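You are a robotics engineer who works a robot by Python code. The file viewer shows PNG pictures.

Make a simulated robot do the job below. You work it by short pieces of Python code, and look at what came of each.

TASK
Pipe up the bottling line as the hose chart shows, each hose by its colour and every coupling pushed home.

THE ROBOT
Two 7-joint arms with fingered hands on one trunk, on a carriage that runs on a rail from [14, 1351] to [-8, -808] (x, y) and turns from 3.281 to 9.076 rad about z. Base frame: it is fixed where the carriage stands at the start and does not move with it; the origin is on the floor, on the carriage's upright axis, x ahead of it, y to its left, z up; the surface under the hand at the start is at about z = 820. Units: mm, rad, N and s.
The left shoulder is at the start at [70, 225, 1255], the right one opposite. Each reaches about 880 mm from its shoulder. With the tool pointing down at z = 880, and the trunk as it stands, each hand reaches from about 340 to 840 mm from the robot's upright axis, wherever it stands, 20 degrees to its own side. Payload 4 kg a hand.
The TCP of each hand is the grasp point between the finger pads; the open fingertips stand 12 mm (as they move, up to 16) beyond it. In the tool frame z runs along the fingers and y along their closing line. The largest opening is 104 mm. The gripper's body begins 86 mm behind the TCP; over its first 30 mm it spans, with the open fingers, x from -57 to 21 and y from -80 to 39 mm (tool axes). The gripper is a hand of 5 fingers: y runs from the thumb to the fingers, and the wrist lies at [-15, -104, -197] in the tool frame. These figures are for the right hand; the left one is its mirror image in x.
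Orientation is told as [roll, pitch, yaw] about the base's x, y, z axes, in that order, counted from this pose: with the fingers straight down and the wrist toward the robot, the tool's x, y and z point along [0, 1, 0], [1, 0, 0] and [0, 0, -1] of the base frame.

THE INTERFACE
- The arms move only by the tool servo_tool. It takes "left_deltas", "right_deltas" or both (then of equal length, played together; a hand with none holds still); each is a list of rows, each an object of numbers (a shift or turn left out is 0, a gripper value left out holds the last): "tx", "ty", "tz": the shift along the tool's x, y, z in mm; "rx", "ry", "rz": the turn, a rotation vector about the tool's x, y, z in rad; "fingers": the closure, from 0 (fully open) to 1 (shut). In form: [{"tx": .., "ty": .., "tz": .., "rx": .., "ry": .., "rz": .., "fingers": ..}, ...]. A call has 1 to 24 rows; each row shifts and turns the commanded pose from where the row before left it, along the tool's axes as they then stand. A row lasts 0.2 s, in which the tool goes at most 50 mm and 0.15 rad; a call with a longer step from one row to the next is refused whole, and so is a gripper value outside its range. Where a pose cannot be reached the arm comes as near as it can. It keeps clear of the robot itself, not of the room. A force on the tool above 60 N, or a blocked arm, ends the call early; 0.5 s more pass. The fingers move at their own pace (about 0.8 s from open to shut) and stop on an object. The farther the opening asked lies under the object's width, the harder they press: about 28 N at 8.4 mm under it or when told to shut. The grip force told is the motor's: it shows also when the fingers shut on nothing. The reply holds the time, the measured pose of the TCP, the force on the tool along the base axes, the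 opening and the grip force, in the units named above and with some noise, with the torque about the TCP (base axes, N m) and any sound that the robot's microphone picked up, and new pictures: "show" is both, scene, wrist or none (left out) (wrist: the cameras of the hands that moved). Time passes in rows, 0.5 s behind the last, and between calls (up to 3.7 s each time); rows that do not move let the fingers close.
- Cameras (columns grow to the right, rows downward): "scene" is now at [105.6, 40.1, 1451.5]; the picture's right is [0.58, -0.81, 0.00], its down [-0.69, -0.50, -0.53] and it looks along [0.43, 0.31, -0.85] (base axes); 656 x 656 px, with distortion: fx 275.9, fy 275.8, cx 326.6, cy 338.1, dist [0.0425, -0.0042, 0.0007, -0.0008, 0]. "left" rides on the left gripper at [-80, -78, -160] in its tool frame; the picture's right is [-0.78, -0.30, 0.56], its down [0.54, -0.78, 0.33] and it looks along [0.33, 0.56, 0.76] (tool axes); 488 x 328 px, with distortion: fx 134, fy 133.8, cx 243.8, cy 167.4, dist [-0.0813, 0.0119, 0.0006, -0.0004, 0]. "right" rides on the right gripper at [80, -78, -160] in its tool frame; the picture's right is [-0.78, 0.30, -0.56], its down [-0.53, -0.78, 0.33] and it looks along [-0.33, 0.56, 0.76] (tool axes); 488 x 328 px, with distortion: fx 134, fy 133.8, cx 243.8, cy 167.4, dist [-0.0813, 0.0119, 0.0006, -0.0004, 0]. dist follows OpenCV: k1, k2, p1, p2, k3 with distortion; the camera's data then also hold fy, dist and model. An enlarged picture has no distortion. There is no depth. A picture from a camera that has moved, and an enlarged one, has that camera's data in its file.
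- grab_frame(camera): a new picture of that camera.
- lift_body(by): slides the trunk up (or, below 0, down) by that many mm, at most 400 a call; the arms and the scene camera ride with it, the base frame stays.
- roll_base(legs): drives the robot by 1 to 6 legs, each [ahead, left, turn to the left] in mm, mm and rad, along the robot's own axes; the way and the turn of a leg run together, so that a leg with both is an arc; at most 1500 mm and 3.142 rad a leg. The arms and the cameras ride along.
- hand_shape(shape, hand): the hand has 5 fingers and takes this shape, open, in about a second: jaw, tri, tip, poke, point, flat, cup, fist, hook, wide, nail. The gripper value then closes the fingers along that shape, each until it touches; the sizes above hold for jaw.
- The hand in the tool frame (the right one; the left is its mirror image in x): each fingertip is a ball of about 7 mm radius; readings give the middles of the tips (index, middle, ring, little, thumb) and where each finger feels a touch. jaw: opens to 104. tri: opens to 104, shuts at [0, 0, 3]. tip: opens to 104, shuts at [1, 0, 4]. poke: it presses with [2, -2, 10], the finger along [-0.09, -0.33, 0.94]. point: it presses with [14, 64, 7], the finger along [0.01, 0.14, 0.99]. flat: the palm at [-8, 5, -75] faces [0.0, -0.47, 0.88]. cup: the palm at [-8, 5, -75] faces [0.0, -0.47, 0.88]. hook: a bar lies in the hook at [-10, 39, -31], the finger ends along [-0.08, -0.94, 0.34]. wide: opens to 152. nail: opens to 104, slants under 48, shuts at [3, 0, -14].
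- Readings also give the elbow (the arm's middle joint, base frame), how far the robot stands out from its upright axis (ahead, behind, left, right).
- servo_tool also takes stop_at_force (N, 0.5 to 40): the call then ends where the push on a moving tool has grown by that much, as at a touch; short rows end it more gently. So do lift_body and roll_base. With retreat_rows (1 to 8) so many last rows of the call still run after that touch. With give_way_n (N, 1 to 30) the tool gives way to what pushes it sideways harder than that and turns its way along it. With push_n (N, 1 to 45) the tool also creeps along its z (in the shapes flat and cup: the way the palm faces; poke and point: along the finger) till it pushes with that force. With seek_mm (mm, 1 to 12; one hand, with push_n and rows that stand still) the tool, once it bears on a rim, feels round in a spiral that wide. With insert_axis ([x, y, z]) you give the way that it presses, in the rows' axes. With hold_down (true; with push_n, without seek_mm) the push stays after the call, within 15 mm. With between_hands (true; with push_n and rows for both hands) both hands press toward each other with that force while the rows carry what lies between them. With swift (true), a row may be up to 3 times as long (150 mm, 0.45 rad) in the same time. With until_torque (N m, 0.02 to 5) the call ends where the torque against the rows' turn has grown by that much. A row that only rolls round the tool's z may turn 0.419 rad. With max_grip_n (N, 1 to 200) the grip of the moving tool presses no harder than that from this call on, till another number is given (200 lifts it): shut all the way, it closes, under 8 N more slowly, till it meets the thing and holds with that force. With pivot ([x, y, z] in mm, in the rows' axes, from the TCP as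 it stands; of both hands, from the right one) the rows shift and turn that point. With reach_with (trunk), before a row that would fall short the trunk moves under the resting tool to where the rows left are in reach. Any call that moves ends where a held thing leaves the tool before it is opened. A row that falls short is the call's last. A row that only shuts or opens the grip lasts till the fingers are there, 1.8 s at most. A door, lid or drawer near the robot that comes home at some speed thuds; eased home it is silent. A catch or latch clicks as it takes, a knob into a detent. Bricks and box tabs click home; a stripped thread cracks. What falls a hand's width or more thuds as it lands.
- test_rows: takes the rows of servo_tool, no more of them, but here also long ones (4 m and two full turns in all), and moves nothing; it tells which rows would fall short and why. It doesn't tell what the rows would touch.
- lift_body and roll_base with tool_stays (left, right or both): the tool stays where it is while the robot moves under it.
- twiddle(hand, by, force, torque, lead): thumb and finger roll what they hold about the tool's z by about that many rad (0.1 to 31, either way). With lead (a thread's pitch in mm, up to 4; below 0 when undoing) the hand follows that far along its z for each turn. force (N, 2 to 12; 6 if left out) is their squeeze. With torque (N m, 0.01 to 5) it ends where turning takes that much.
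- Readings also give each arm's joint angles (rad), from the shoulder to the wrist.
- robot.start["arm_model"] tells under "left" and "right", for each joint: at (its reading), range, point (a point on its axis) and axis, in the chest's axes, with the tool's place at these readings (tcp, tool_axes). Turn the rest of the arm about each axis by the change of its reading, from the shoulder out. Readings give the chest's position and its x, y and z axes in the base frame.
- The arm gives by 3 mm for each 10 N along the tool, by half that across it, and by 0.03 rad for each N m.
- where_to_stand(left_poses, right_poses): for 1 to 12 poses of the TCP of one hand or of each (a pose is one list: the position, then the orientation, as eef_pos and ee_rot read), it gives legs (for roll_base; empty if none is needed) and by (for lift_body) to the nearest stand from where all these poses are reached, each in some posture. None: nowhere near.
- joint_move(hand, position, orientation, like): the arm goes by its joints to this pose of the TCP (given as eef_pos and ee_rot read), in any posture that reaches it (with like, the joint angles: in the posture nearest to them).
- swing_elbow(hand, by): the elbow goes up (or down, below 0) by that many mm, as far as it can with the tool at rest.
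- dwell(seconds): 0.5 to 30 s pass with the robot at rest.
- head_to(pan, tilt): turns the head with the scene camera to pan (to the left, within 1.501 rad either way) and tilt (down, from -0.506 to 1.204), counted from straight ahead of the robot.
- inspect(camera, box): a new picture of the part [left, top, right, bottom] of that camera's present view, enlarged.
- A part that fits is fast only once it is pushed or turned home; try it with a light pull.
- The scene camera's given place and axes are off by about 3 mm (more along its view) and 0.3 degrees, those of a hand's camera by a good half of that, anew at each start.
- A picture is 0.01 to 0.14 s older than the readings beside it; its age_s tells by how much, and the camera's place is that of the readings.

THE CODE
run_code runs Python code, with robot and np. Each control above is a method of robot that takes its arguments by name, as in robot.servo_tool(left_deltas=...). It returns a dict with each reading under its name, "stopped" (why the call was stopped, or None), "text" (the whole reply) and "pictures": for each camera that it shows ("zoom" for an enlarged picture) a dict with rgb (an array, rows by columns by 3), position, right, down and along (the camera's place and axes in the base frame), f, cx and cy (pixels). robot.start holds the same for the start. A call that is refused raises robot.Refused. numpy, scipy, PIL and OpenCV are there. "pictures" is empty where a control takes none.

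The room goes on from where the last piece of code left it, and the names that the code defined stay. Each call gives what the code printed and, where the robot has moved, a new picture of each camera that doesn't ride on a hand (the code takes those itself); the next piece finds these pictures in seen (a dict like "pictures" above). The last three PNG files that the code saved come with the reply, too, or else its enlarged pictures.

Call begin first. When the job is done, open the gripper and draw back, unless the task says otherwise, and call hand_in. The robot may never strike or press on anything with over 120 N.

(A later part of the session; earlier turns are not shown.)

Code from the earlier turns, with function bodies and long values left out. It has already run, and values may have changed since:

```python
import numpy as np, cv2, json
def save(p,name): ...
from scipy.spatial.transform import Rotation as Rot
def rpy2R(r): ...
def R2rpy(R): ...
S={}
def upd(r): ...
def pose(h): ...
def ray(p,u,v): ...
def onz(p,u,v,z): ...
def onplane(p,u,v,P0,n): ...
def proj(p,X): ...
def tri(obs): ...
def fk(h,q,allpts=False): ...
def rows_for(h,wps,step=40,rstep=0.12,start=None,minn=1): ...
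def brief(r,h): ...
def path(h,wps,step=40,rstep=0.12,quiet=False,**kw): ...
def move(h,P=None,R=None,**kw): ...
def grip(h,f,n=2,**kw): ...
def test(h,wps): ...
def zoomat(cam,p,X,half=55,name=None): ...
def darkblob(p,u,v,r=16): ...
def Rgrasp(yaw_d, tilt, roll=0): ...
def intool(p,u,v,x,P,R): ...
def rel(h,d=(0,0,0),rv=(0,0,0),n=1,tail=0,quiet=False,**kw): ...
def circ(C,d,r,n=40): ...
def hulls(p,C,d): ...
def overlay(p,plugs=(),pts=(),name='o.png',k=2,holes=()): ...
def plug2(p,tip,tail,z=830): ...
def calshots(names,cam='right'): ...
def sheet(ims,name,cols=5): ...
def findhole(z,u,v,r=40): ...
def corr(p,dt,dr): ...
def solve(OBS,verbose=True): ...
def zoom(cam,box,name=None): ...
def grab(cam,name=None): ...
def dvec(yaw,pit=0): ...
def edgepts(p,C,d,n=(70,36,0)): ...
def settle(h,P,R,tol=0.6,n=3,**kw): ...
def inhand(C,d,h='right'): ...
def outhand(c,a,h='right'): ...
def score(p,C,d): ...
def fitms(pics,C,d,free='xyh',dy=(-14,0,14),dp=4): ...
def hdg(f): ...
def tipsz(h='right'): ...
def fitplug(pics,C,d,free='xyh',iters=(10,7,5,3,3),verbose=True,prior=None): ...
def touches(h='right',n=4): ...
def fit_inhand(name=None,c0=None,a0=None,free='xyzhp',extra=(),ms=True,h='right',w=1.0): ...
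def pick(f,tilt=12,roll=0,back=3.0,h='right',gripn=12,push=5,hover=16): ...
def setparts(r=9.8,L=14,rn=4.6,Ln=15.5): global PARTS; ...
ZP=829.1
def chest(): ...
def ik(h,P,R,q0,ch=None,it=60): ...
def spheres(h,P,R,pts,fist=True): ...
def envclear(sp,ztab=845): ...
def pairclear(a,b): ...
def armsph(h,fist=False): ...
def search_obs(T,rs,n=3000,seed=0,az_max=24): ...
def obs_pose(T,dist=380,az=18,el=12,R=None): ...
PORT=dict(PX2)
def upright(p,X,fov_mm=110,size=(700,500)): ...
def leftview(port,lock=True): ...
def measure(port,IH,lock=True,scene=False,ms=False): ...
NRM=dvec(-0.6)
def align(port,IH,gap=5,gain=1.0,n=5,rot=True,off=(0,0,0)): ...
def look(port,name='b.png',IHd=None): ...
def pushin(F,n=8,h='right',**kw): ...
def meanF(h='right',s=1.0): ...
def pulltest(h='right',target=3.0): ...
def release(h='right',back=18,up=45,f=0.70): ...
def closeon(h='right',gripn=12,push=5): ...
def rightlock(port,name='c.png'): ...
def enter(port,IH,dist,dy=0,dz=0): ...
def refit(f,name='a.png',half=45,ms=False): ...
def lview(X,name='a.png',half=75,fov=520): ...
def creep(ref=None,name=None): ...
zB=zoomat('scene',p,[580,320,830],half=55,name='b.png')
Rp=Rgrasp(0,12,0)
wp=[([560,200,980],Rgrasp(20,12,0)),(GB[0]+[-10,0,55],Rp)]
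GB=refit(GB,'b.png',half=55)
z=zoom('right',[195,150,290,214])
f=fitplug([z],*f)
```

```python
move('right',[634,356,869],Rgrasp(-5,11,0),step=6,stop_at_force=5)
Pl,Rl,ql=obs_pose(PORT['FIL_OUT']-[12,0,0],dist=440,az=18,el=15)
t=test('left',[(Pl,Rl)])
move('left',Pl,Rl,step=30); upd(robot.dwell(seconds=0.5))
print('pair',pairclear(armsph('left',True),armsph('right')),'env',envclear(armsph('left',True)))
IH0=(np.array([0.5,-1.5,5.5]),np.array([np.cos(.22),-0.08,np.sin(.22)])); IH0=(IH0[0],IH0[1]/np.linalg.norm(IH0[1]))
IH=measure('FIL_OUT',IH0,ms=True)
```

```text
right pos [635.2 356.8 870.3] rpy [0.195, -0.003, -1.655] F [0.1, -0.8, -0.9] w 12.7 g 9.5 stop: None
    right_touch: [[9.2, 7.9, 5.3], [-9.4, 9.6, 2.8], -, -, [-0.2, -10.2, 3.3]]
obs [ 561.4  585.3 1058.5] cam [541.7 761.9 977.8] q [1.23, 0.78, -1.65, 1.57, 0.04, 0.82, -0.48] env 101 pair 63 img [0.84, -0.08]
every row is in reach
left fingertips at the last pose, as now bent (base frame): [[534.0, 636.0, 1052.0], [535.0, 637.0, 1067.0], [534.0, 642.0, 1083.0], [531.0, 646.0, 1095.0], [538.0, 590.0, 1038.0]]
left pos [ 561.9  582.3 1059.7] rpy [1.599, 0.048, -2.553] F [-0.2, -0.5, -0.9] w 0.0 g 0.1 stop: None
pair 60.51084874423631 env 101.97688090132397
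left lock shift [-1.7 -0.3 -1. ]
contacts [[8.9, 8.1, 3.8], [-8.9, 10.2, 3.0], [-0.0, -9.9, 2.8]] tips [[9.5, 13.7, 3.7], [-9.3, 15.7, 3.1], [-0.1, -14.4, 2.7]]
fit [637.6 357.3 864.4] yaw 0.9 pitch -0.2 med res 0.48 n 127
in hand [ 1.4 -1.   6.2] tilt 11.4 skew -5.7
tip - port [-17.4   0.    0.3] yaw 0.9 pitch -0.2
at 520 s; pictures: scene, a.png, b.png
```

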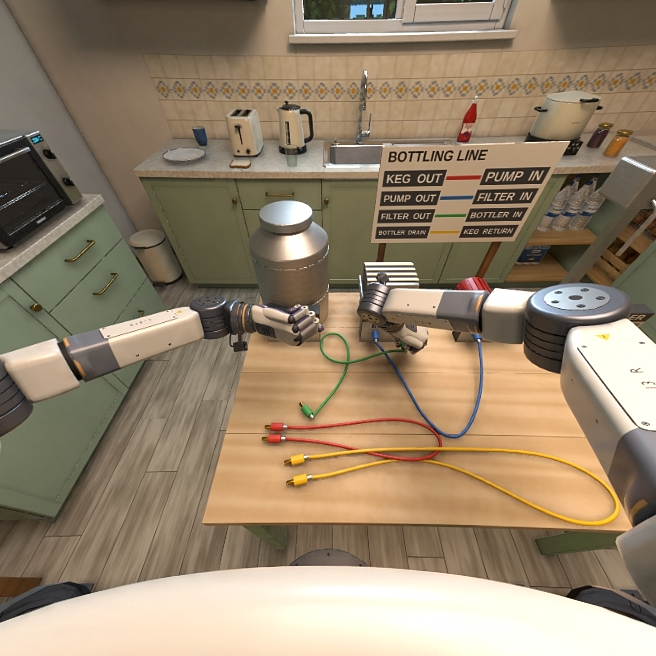

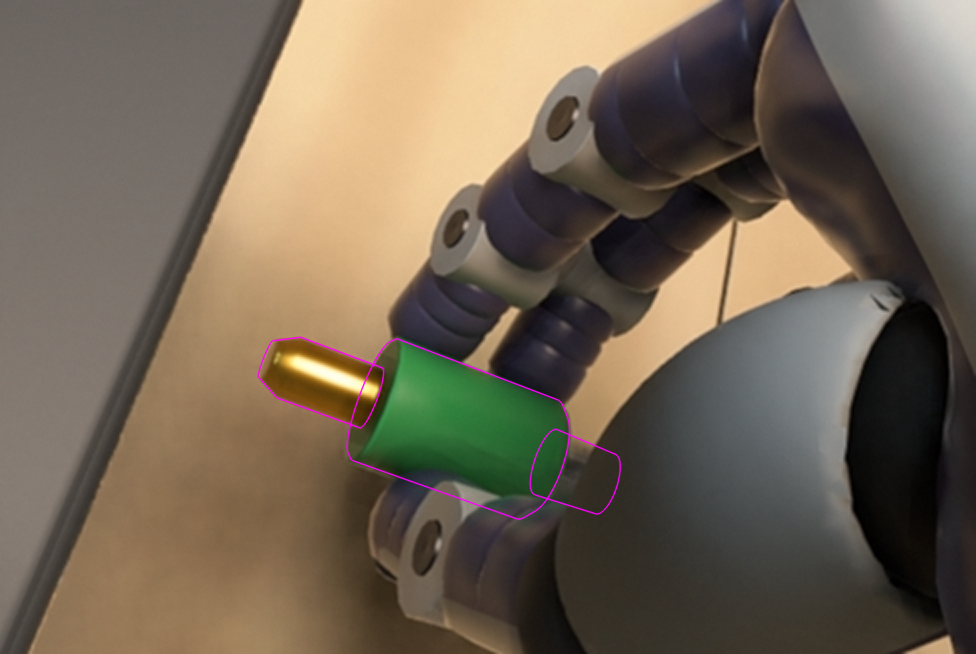

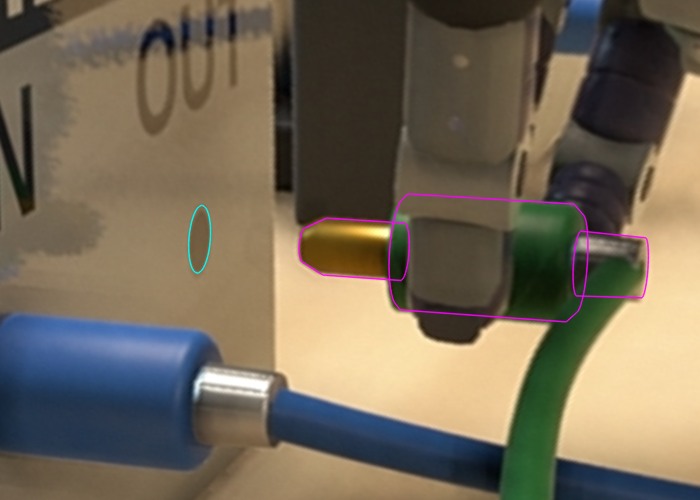

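```python
def insert(port,IH,off=(0,0,0),lock=True):
    align(port,IH,gap=9,off=off)
    IH=measure(port,IH,lock=lock); C,d=outhand(*IH); e=C+30*d-PORT[port]-np.array(off)
    if np.hypot(e[1],e[2])>3.0: print('too far off'); return IH,False
    dep=enter(port,IH,-e[0]+8.5,dy=-0.7*e[1],dz=-0.7*e[2])
    if dep<4: print('not entered'); return IH,False
    grip('right',1.0,n=2,max_grip_n=25)
    r=pushin(10,n=8); ok='snap' in r['text']
    r=pushin(18,n=10); ok=ok or 'snap' in r['text']
    look(port,'c.png'); return IH,ok
IH,ok=insert('FIL_OUT',IH); print(ok)
```

```text
pred tip-port [-9.2 -1.6  1. ] yaw -0.9 pitch 0.2
left lock shift [-1.4  0.  -1.7]
contacts [[8.8, 8.0, 4.2], [-9.0, 10.4, 3.0], [0.2, -10.2, 3.2]] tips [[9.5, 13.7, 3.7], [-9.3, 15.7, 3.1], [-0.1, -14.4, 2.7]]
fit [645.8 358.1 864.3] yaw -0.5 pitch 0.5 med res 0.49 n 127
in hand [ 1.  -2.5  6.8] tilt 11.2 skew -6.1
tip - port [-9.2  0.1  0.6] yaw -0.5 pitch 0.5
right pos [658.7 355.7 869.1] rpy [0.201, -0.001, -1.687] F [-5.3, -1.6, 0.0] w 11.9 g 13.8 stop: None
    right_touch: [[9.1, 8.0, 4.5], [-7.8, 11.1, 3.1], -, -, [-0.9, -9.7, 3.2]]
F [-4.5 -1.2 -0.2] depth by reading 6.4
right pos [658.8 356.1 869.1] rpy [0.201, -0.001, -1.687] F [-4.8, -0.7, 0.1] w 10.7 g 24.6 stop: None
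    right_touch: [[8.4, 7.8, 5.6], [-7.7, 9.9, 2.3], -, -, [0.2, -9.8, 3.4]]
right pos [663.8 354.9 869. ] rpy [0.198, -0.002, -1.684] F [-7.7, -1.3, -0.5] w 10.4 g 25.0 stop: None
    right_touch: [[7.6, 7.7, 4.8], [-8.7, 9.9, 3.5], -, -, [0.1, -10.3, 2.9]]
moved [ 5.  -1.2 -0.1] mean [-5.13, -0.49, -0.27]
chest position: [5.0, 575.6, 1259.5]
chest axes: [[0.9999, -0.0106, 0.0011], [0.0106, 0.9999, 0.0001], [-0.0011, -0.0001, 1.0]]
head pan, tilt: [0.002, 0.848]
right pos [670.7 355.4 868.5] rpy [0.196, -0.004, -1.686] F [-14.5, 1.0, 0.0] w 10.2 g 24.7 stop: None
    right_touch: [[9.0, 9.2, 5.4], [-9.8, 9.8, 2.6], -, -, [-1.3, -10.0, 3.1]]
    heard: snap
moved [ 6.9  0.5 -0.5] mean [-12.03, 0.06, -0.14]
chest axes: [[0.9999, -0.0106, 0.0021], [0.0106, 0.9999, 0.0001], [-0.0021, -0.0001, 1.0]]
head pan, tilt: [0.002, 0.848]
heard: snap
True
at 533 s; pictures: scene, b.png, a.png, c.png
```

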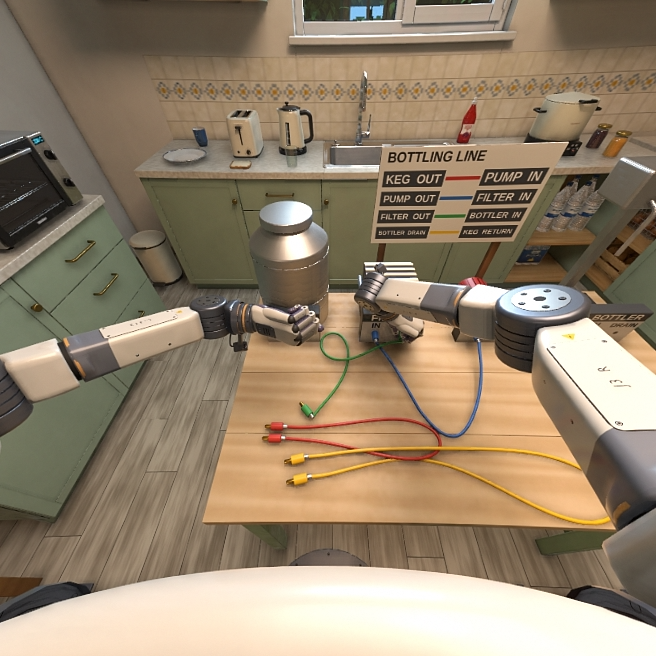

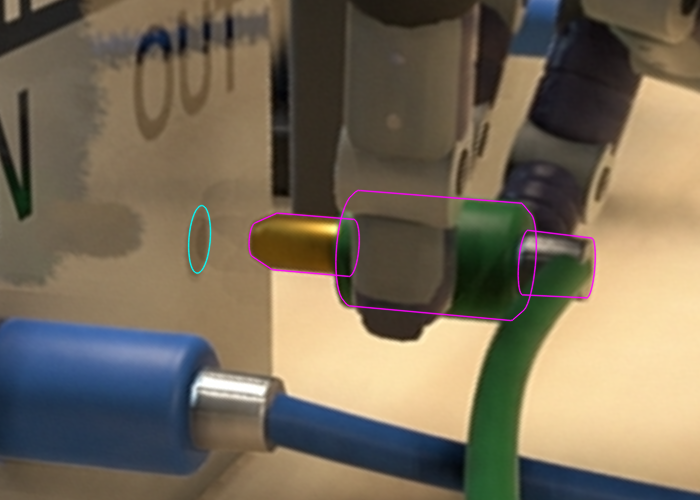

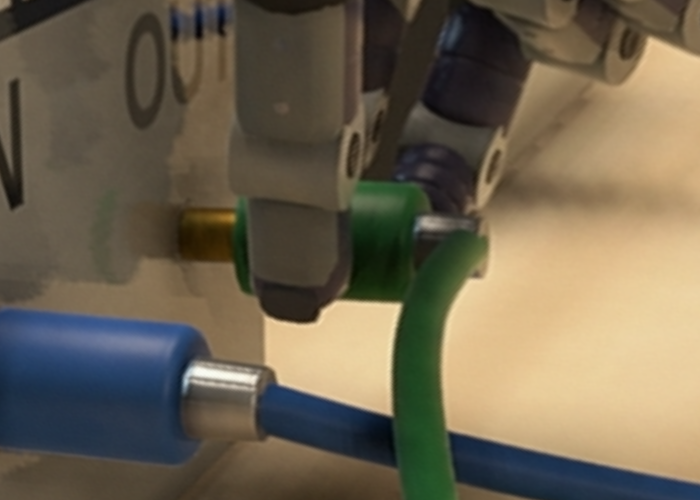

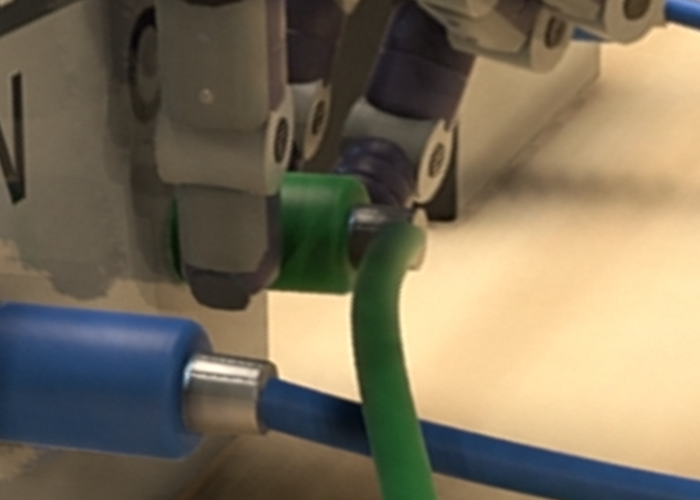

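```python
pulltest()
def release(h='right',back=45,up=55,f=0.70):
    rel(h,NRM*0.4,quiet=True)
    grip(h,f,n=2,max_grip_n=200)
    rel(h,-NRM*4+[0,0,22],n=4,quiet=True,stop_at_force=5)
    rel(h,-NRM*(back-4)+[0,0,up-22],n=4,tail=1)
release()
look('FIL_OUT','a.png')
move('left',[400,850,1130],Rl,step=35)
move('right',[540,260,1020],Rgrasp(30,5,0),step=25)
r=upd(robot.roll_base(legs=[[0,170,0]])); print(S['robot x, y, heading'])
p=grab('scene'); zs=zoomat('scene',p,[560,540,830],half=85,name='b.png'); zA=zoomat('scene',p,[470,620,830],half=55,name='c.png')
```

```text
F [-14.5   0.8  -0.2] [670.8 355.4 868.5]
  F [-10.5  -0.7  -0.8] [670.4 355.7 868.4]
  F [-7.9 -0.6 -0.5] [670.3 355.7 868.4]
  F [-4.1  0.  -0.6] [670.4 356.5 868.7]
  F [-2.   0.8 -0.6] [670.3 356.3 868.7]
  F [-9.1  0.3 -1.7] [664.9 354.8 868. ]
  F [-1.6 -0.4 -0.5] [668.1 355.8 868.7]
  F [ 2.2 -0.5  0. ] [668.4 355.8 868.8]
  F [ 3.3 -0.9 -0.4] [666.9 355.6 868.1]
right pos [666.3 355.  867.8] rpy [0.201, -0.003, -1.686] F [0.0, 0.1, -0.2] w 32.9 g 0.0 stop: None
right pos [622.2 355.6 924.8] rpy [0.202, -0.003, -1.686] F [-0.3, -0.6, 0.4] w 32.9 g 0.1 stop: None
left pos [ 399.9  848.4 1128.4] rpy [1.603, 0.053, -2.547] F [0.3, -0.7, -0.4] w 0.0 g 0.1 stop: None
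right pos [ 541.9  260.7 1021.2] rpy [0.083, 0.001, -1.04] F [-0.4, 0.2, 0.7] w 32.9 g 0.1 stop: None
[7.5, 740.4, -0.014]
at 554 s; pictures: scene, a.png, b.png, c.png
```

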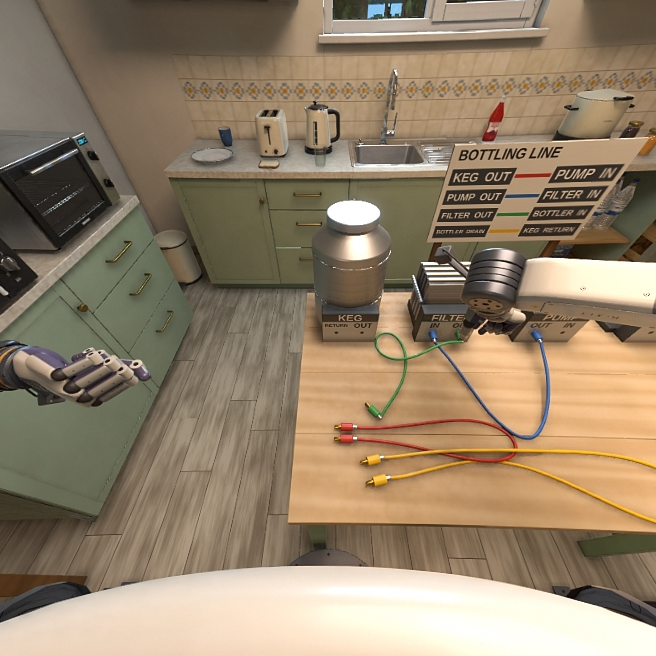

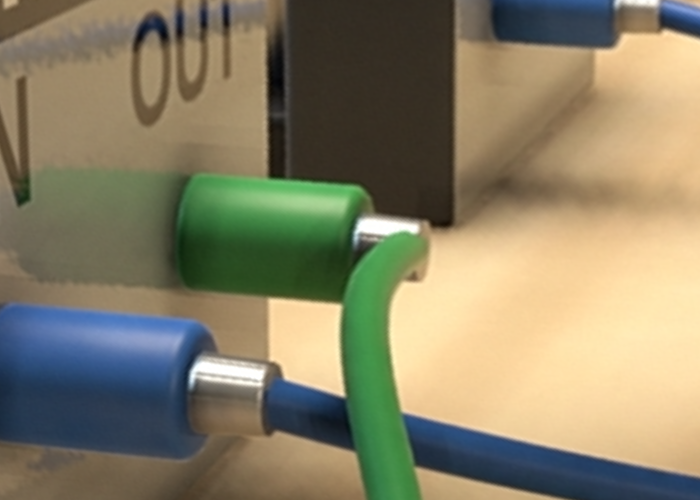

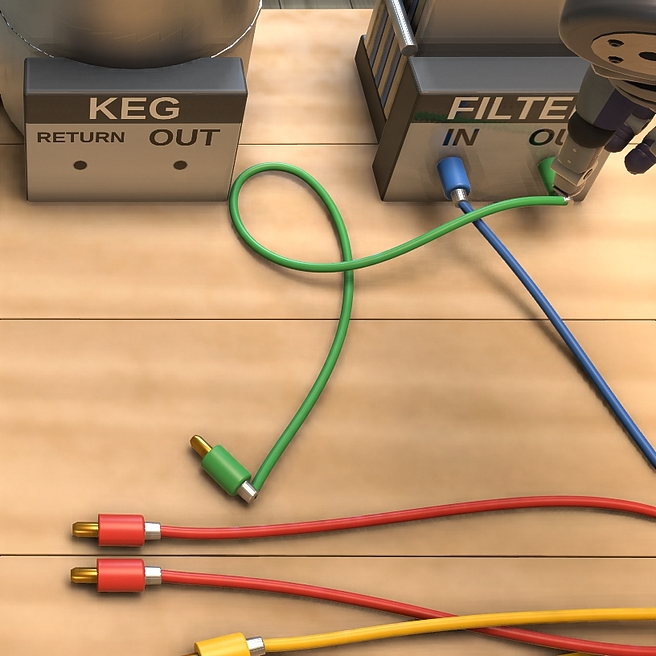

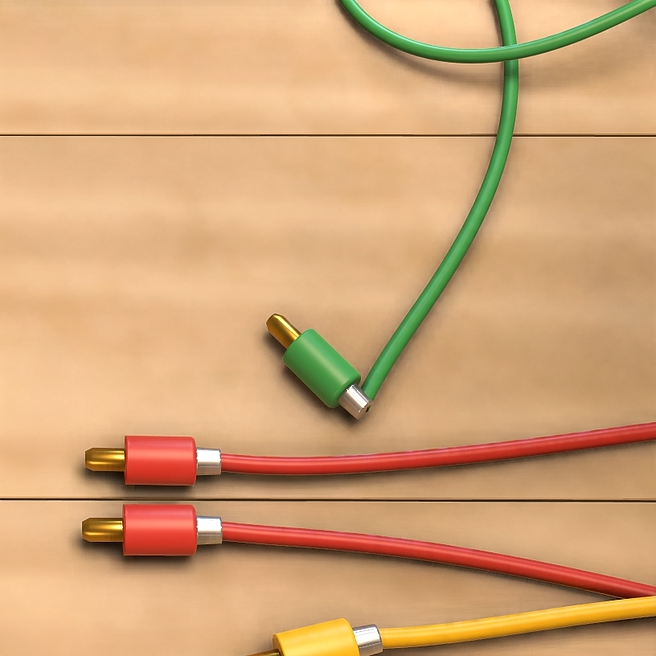

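```python
GA=plug2(zA,(271,318),(366,409),ZP); GA=fitplug([zA],*GA)
print('hose',[onz(zA,*uv,824)[:2] for uv in [(372,390),(410,325),(450,265),(490,205)]],'red',[onz(zA,*uv,824)[:2] for uv in [(250,464),(330,464),(400,461)]])
Rp=Rgrasp(68,7,0)
grip('right',0.60)
wp=[([500,560,940],Rgrasp(60,7,0)),(GA[0]+[3,0,50],Rp)]
t=test('right',wp+[(GA[0]+[3,0,3],Rp),([440,720,900],Rgrasp(100,7,0)),([400,860,960],Rgrasp(112,7,0))])
path('right',wp,step=25,rstep=0.08); upd(robot.dwell(seconds=0.5))
print(S['right_joint angles'],'pair',pairclear(armsph('left',True),armsph('right')))
GA=refit(GA,'b.png',half=55)
```

```text
plug [454.7 625.1 829.1] heading 40.1 len 54.0
fit [454.3 625.6 829.1] yaw 39.9 pitch 0.0 med res 0.48 n 78
hose [array([446.9, 604.9]), array([476.4, 584.6]), array([505.1, 562.7]), array([535.5, 539.6])] red [array([415.5, 658.3]), array([415.2, 626.1]), array([416.3, 597.8])]
right pos [ 543.5  426.4 1020.6] rpy [0.083, 0.002, -1.042] F [0.2, 0.3, 0.0] w 42.0 g 0.0 stop: None
every row is in reach
right fingertips at the last pose, as now bent (base frame): [[424.0, 878.0, 956.0], [430.0, 863.0, 954.0], [406.0, 828.0, 1011.0], [409.0, 816.0, 1016.0], [374.0, 849.0, 956.0]]
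right pos [456.9 626.7 878.6] rpy [0.117, -0.003, -0.384] F [-0.7, 0.3, -0.2] w 42.0 g 0.2 stop: None
[1.428, 0.595, -2.077, 2.161, -2.644, 1.449, -0.869] pair 275.1396077176586
fit [453.8 624.8 829.1] yaw 39.5 pitch 0.0 med res 0.47 n 75
at 558 s; pictures: scene, b.png
```

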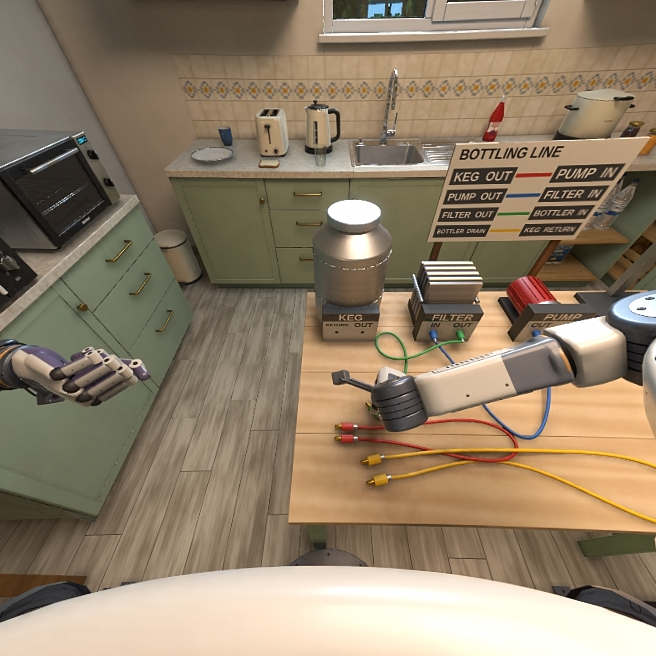

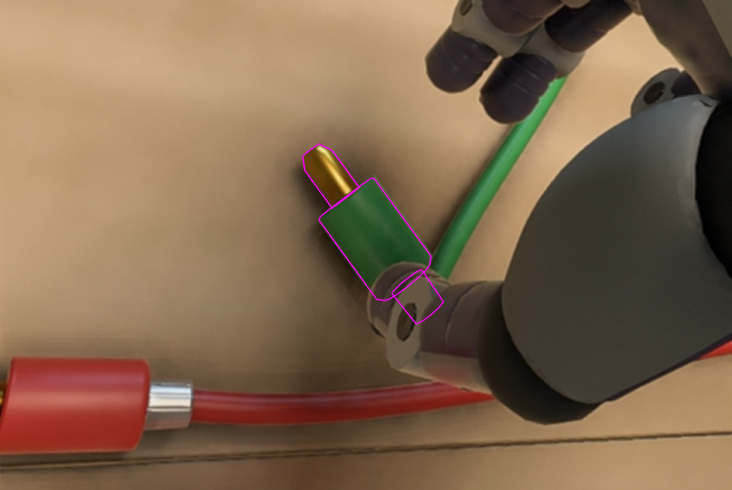

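```python
move('right',[459,624,850],Rp,step=6,stop_at_force=3); upd(robot.dwell(seconds=0.5)); e=np.array([459,624,0])-pose('right')[0]
r=rel('right',(e[0]*.7,e[1]*.7,-21),n=10,stop_at_force=3); tipsz()
rel('right',(0,0,0.8),quiet=True)
grip('right',0.72,n=1); grip('right',0.80); tipsz()
z=zoom('right',[195,150,290,214]); P,R=pose('right')
f=fitms([z],[P[0],P[1],ZP],dvec(60),dy=(-10,0,10),dp=4); overlay(z,[f],name='a.png'); inhand(*f)
```

```text
right pos [459.8 624.1 849.6] rpy [0.126, 0.003, -0.388] F [-0.6, 0.7, 0.3] w 42.0 g 0.0 stop: None
right pos [460.5 623.4 832.3] rpy [0.123, -0.002, -0.387] F [0.0, -1.0, 2.1] w 42.0 g 0.0 stop: stopped in row 10 (right hand): the force on the tool changed by as much as was asked; the commanded pose now lies on the row's line, as far along as the tool got
    right_touch: [-, [-12.8, 26.6, 11.7], -, -, -]
tips tool [[7.3, 28.1, 4.5], [-8.3, 28.7, 3.4], [0.3, -28.5, 2.4]] z [828.8 828.  829.9]
right pos [459.7 620.9 833. ] rpy [0.124, 0.003, -0.385] F [-0.8, -0.2, 1.0] w 28.1 g 0.1 stop: None
    right_touch: [-, [-12.9, 18.7, 12.2], -, -, -]
right pos [459.9 620.8 832.8] rpy [0.125, 0.002, -0.387] F [0.0, -0.4, 0.2] w 19.1 g 3.1 stop: None
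    right_touch: [-, [-7.0, 9.9, 1.7], -, -, [-2.1, -8.2, 3.5]]
tips tool [[9.2, 15.0, 4.4], [-9.4, 15.4, 3.1], [0.2, -15.1, 3.3]] z [829.6 828.5 829.6]
score 11.1 fit [457.1 616.3 829.1] yaw 53.7 pitch 0.0 med res 0.71 n 49
in hand [-5.6 -0.9  3. ] tilt 7.1 skew 14.1
at 566 s; pictures: scene, a.png
```

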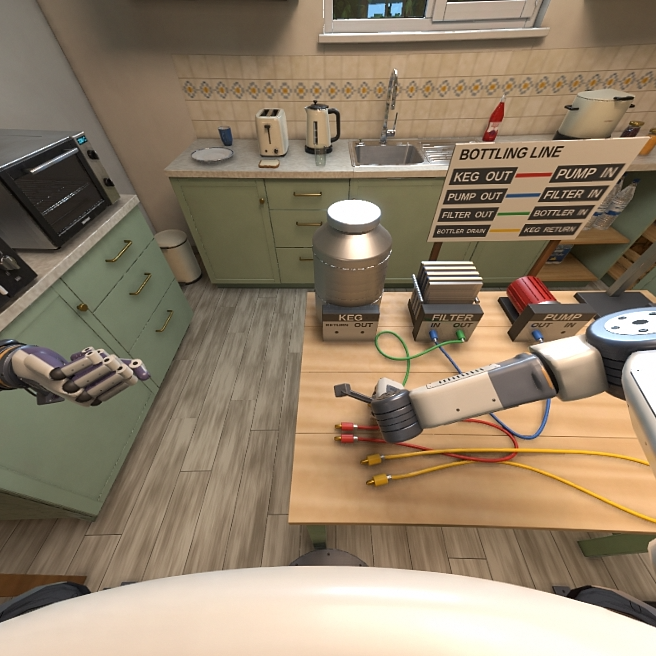

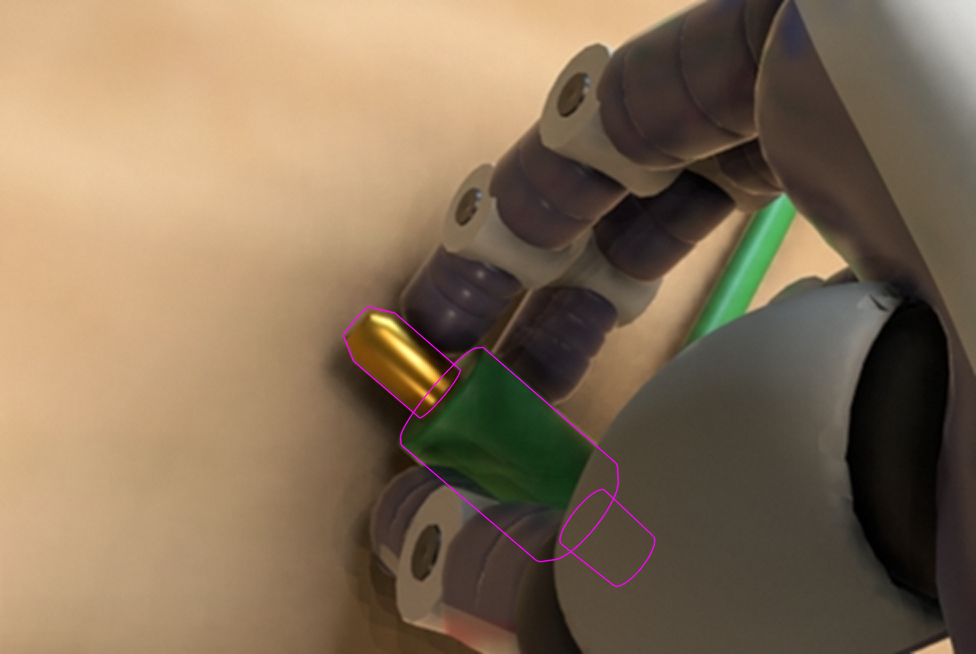

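```python
grip('right',0.73,n=1)
z=zoom('right',[195,150,290,214]); f=fitplug([z],*f)
P,R=pose('right'); hd=hdg(f)+7; T=f[0]-2.0*dvec(hd); 
w=Rot.from_matrix(Rgrasp(hd,7,0)@R.T).as_rotvec()
rel('right',(T[0]-P[0],T[1]-P[1],0.5),w,n=5,tail=2,stop_at_force=5)
z=zoom('right',[195,150,290,214]); f=fitms([z],*f,dy=(-6,0,6),dp=2); overlay(z,[f],name='a.png'); inhand(*f)
```

```text
right pos [460.  620.8 833.1] rpy [0.125, 0.001, -0.387] F [-0.2, -0.5, 1.0] w 29.1 g 0.0 stop: None
    right_touch: [-, [-13.2, 18.7, 11.5], -, -, -]
fit [456.6 616.1 829.1] yaw 53.3 pitch 0.0 med res 0.47 n 67
right pos [454.7 616.4 833.8] rpy [0.127, -0.001, -0.515] F [0.5, 0.3, 0.1] w 29.3 g 0.1 stop: None
score 16.4 fit [455.4 614.6 829.1] yaw 54.1 pitch 0.0 med res 0.83 n 79
in hand [-1.8  1.4  4.5] tilt 7.3 skew 6.4
at 569 s; pictures: scene, a.png
```

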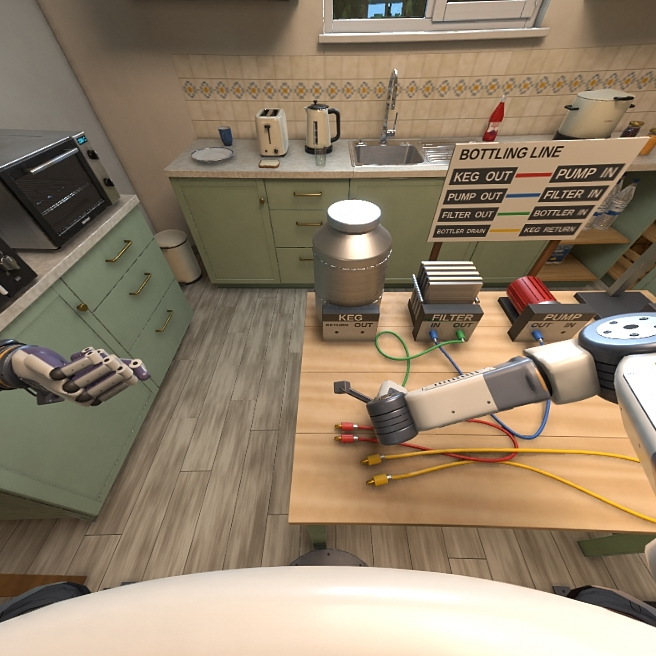

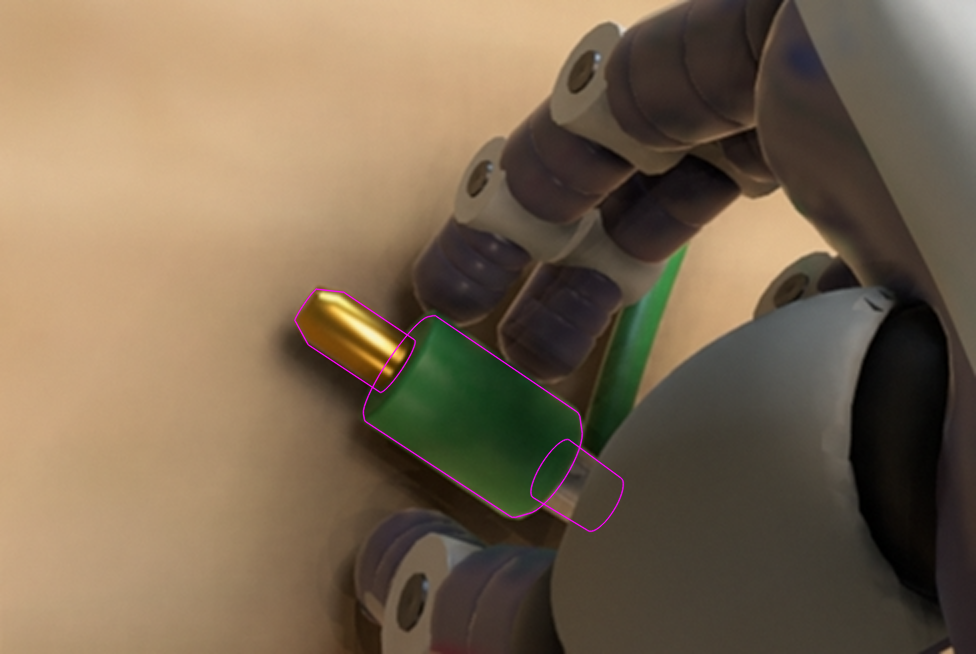

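```python
move('left',[420,1040,1340],Rl,step=35)
d=dvec(60); rel('right',(-3*d[0]+0.8,-3*d[1]-0.6,0.3),n=2,tail=2,stop_at_force=5)
z=zoom('right',[195,150,290,214]); f=fitplug([z],*f); inhand(*f)
closeon(gripn=25,push=6)
rel('right',(0,0,6),n=3,tail=2); tipsz()
REF=zoom('right',[195,150,290,214],'b.png')
t=test('right',[([455,680,862],Rgrasp(90,7,0)),([440,780,862],Rgrasp(110,7,0)),([425,900,868],Rgrasp(112,7,0))])
```

```text
left pos [ 419.  1042.9 1340.8] rpy [1.6, 0.053, -2.548] F [-0.9, -0.8, -0.7] w 0.0 g 0.1 stop: None
right pos [453.3 613.4 833.9] rpy [0.124, -0.001, -0.513] F [-0.2, -0.5, -0.7] w 29.8 g 0.1 stop: None
fit [455.6 615.  829.1] yaw 53.9 pitch 0.0 med res 0.83 n 75
in hand [1.9 1.2 5.1] tilt 7.1 skew 6.7
right pos [456.2 612.9 831.8] rpy [0.123, -0.008, -0.515] F [0.2, -1.9, 6.7] w 29.8 g 0.1 stop: None
    right_touch: [-, [-12.5, 17.7, 10.3], -, -, -]
tips tool [[8.9, 20.8, 4.0], [-10.0, 20.2, 3.0], [0.1, -22.5, 2.7]] z [829.1 827.8 829. ]
right pos [454.4 614.1 832.2] rpy [0.126, -0.006, -0.513] F [2.2, -0.6, 4.8] w 14.0 g 25.5 stop: None
    right_touch: [[9.6, 9.6, 4.1], [-10.1, 8.8, 5.6], -, -, [-0.2, -9.9, 2.3]]
tips tool [[10.0, 13.2, 4.0], [-10.0, 13.1, 3.9], [-0.5, -15.6, 2.7]] z [829.6 827.2 829.4]
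right pos [454.2 612.6 836.5] rpy [0.124, -0.002, -0.512] F [0.2, 0.0, 0.0] w 14.8 g 17.1 stop: None
    right_touch: [[8.2, 9.0, 4.3], [-8.8, 7.9, 2.7], -, -, [-0.8, -10.1, 2.1]]
tips tool [[8.1, 13.8, 2.9], [-8.9, 13.4, 2.8], [-1.3, -14.9, 1.7]] z [834.7 832.6 834.6]
every row is in reach
right fingertips at the last pose, as now bent (base frame): [[436.0, 914.0, 865.0], [442.0, 898.0, 863.0], [434.0, 869.0, 929.0], [438.0, 857.0, 932.0], [413.0, 895.0, 865.0]]
at 576 s; pictures: scene, b.png
```

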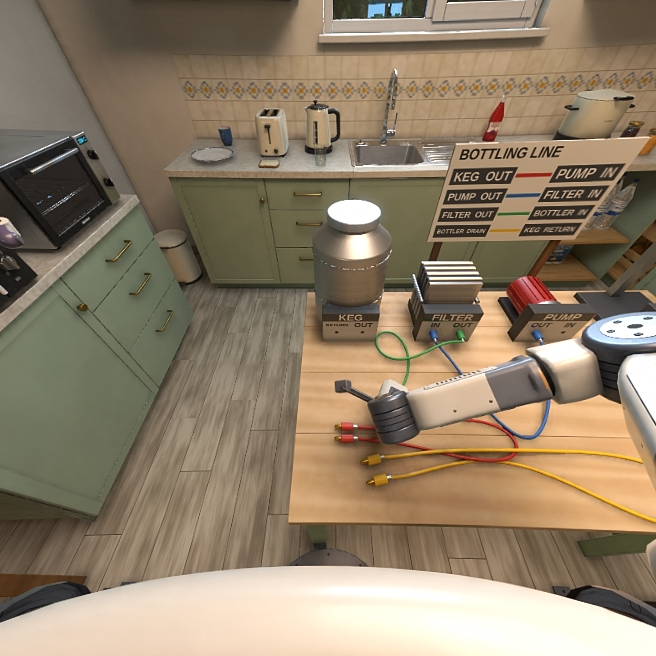

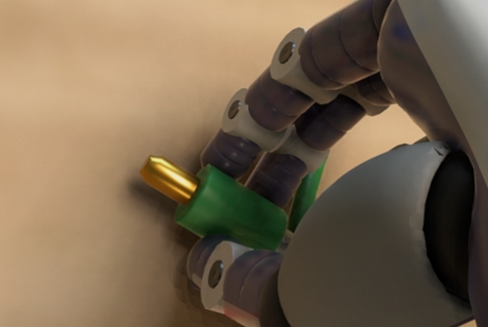

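```python
AN=PORT['FIL_OUT']-38*NRM
def tail():
    P,R=pose('right'); return P+R@np.array([-22,0,2.])
r=path('right',[([462,660,858],Rgrasp(85,7,0)),([455,740,860],Rgrasp(108,7,0)),([445,800,860],Rgrasp(112,7,0))],step=12,rstep=0.06)
print('chord',np.linalg.norm(tail()-AN),meanF()); creep()
lview([560,560,840],'a.png',half=60,fov=520)
```

```text
right pos [447.1 800.3 859.5] rpy [0.124, -0.002, 0.378] F [0.1, 0.9, -0.7] w 14.7 g 17.5 stop: None
    right_touch: [[9.3, 9.2, 3.4], [-10.0, 7.8, 3.0], -, -, [-1.1, -9.6, 1.7]]
chord 463.7788382219168 [-0.2 -0.4 -0.1]
nipple shift px [-1.4  1.5] grip 17.8 w 14.7
at 582 s; pictures: scene, a.png
```

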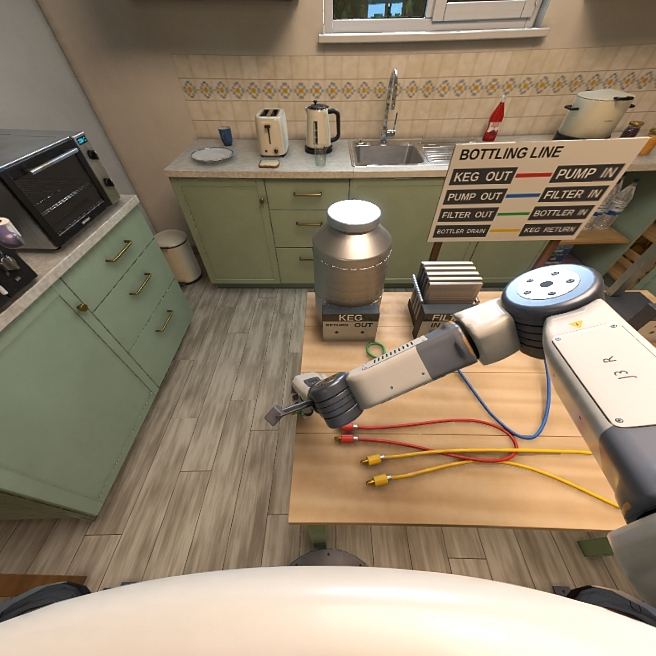

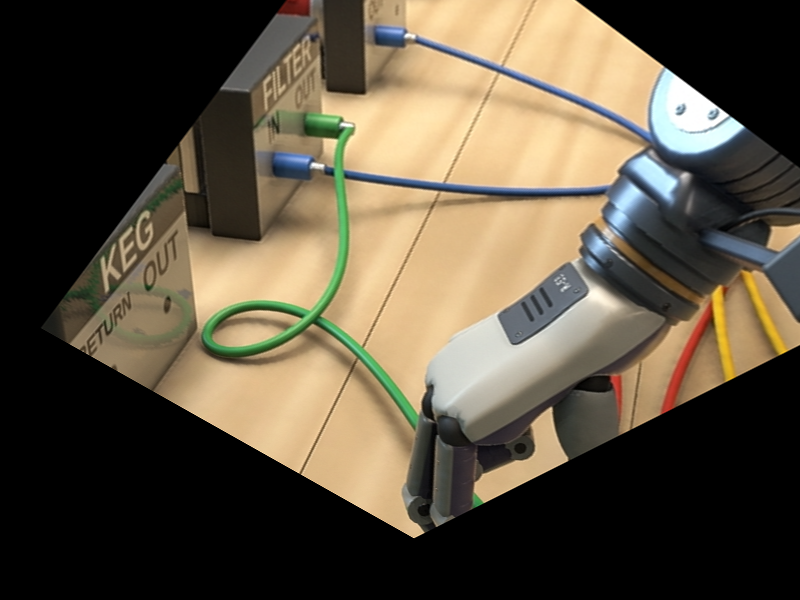

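```python
ims=[]
for i in range(8):
    u=tail()-AN; u[2]=0; u/=np.linalg.norm(u)
    r=rel('right',u*15,n=2,tail=3,quiet=True); F=np.array(r['right_mean force'])
    ch=np.linalg.norm(tail()-AN); print('chord %.0f'%ch,F,S['right_gripper_force'],S['right_gripper_width'])
    pl=grab('left'); z=zoomat('left',pl,[580,580,840],half=45); ims.append(upright(z,[580,580,840],fov_mm=330,size=(400,300))['rgb'])
    if r['stopped'] or np.linalg.norm(F[:2])>2.5 or ch>575: break
sheet(ims,'a.png',cols=4); creep()
```

```text
chord 479 [ 0.4 -0.2 -0.3] 17.2 14.3
chord 494 [ 0.4 -0.6 -0.2] 17.2 14.3
chord 510 [ 0.4 -0.5 -0.2] 17.7 14.3
chord 525 [ 0.  -0.4 -0.2] 17.2 14.3
chord 539 [ 0.6 -1.1 -0.4] 18.1 14.3
chord 554 [ 0.2 -0.9 -0.1] 17.3 14.3
chord 568 [ 0.7 -1.2 -0.4] 17.5 14.3
chord 584 [ 0.8 -1.  -0.2] 18.2 14.3
nipple shift px [-2.8 -0.7] grip 18.2 w 14.3
at 591 s; pictures: scene, a.png
```

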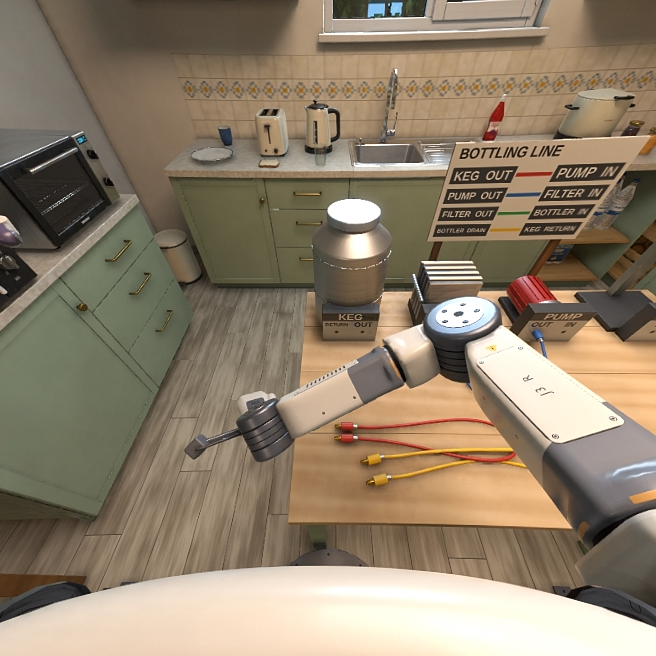

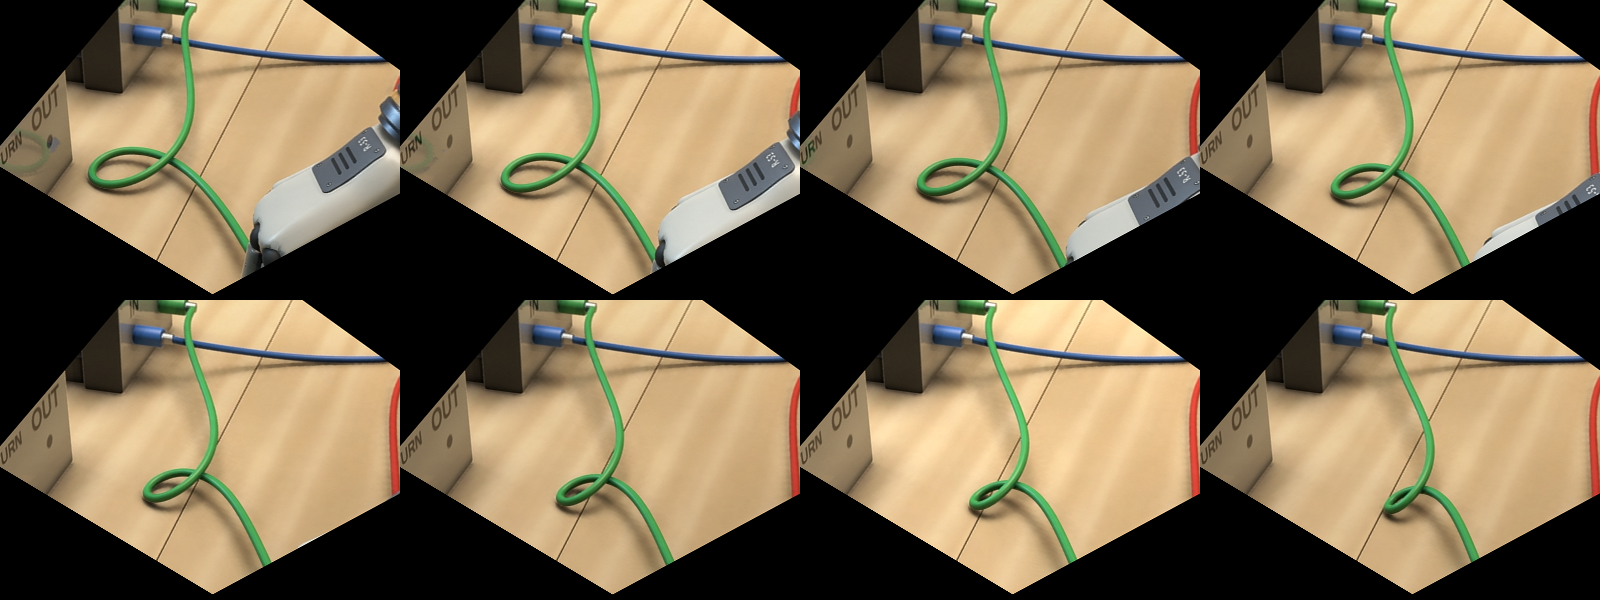

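```python
ims=[]
P,R=pose('right'); u=tail()-AN; u[2]=0; u/=np.linalg.norm(u)
t=test('right',[(P+u*75,R)]); print('pair',pairclear(armsph('left',True),armsph('right')))
if 'every row' in t['text']:
  for i in range(6):
    r=rel('right',u*12,n=2,tail=3,quiet=True); F=np.array(r['right_mean force'])
    ch=np.linalg.norm(tail()-AN); print('chord %.0f'%ch,F,S['right_gripper_force'],S['right_gripper_width'])
    pl=grab('left'); z=zoomat('left',pl,[550,630,840],half=45); ims.append(upright(z,[550,630,840],fov_mm=330,size=(400,300))['rgb'])
    if r['stopped'] or np.linalg.norm(F[:2])>2.5: break
  sheet(ims,'a.png',cols=3); creep()
```

```text
every row is in reach
right fingertips at the last pose, as now bent (base frame): [[373.0, 991.0, 857.0], [379.0, 974.0, 855.0], [372.0, 945.0, 921.0], [376.0, 933.0, 925.0], [350.0, 972.0, 857.0]]
pair 237.50280986408274
chord 596 [ 0.8 -1.4  0.2] 17.6 14.3
chord 606 [ 0.9 -1.9 -0.3] 16.9 13.9
chord 618 [ 1.  -1.7 -0.2] 24.3 12.1
chord 630 [ 1.2 -2.2 -0.4] 24.9 12.9
nipple shift px [-2.8  0.6] grip 24.9 w 12.9
at 596 s; pictures: scene, a.png
```

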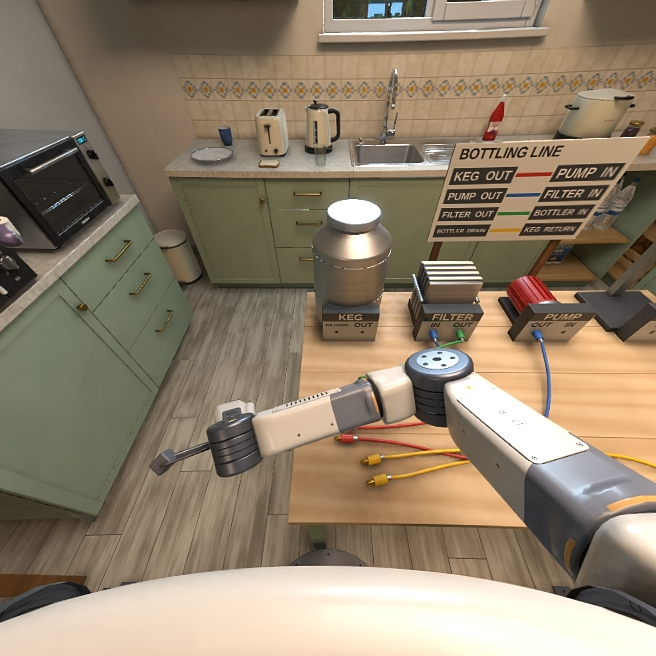

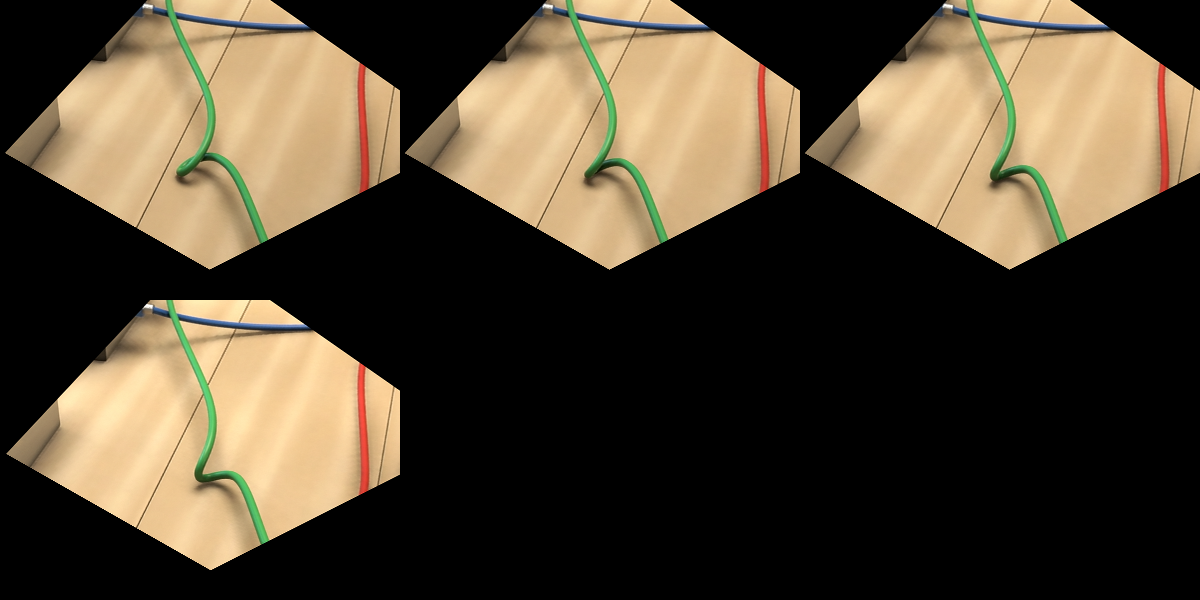

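```python
ims=[]
P,R=pose('right')
t=test('right',[(P+u*50,R)])
if 'every row' in t['text']:
  for i in range(5):
    r=rel('right',u*10,n=2,tail=4,quiet=True); F=np.array(r['right_mean force'])
    ch=np.linalg.norm(tail()-AN); print('chord %.0f'%ch,F,S['right_gripper_force'],S['right_gripper_width'])
    pl=grab('left'); z=zoomat('left',pl,[540,640,840],half=55); ims.append(upright(z,[540,640,840],fov_mm=400,size=(500,375))['rgb'])
    if r['stopped'] or np.linalg.norm(F[:2])>3.8: break
  sheet(ims,'a.png',cols=3); creep()
```

```text
every row is in reach
right fingertips at the last pose, as now bent (base frame): [[364.0, 1009.0, 857.0], [369.0, 995.0, 856.0], [363.0, 965.0, 921.0], [367.0, 953.0, 925.0], [341.0, 992.0, 858.0]]
chord 641 [ 1.4 -2.  -0.3] 24.9 12.8
chord 650 [ 1.4 -3.  -0.4] 25.0 13.5
chord 661 [ 1.6 -2.9 -0.4] 25.0 13.5
chord 671 [ 1.6 -3.  -0.5] 25.7 13.5
chord 679 [ 2.3 -4.8 -0.5] 24.9 13.4
nipple shift px [3.6 8. ] grip 24.9 w 13.4
at 604 s; pictures: scene, a.png
```

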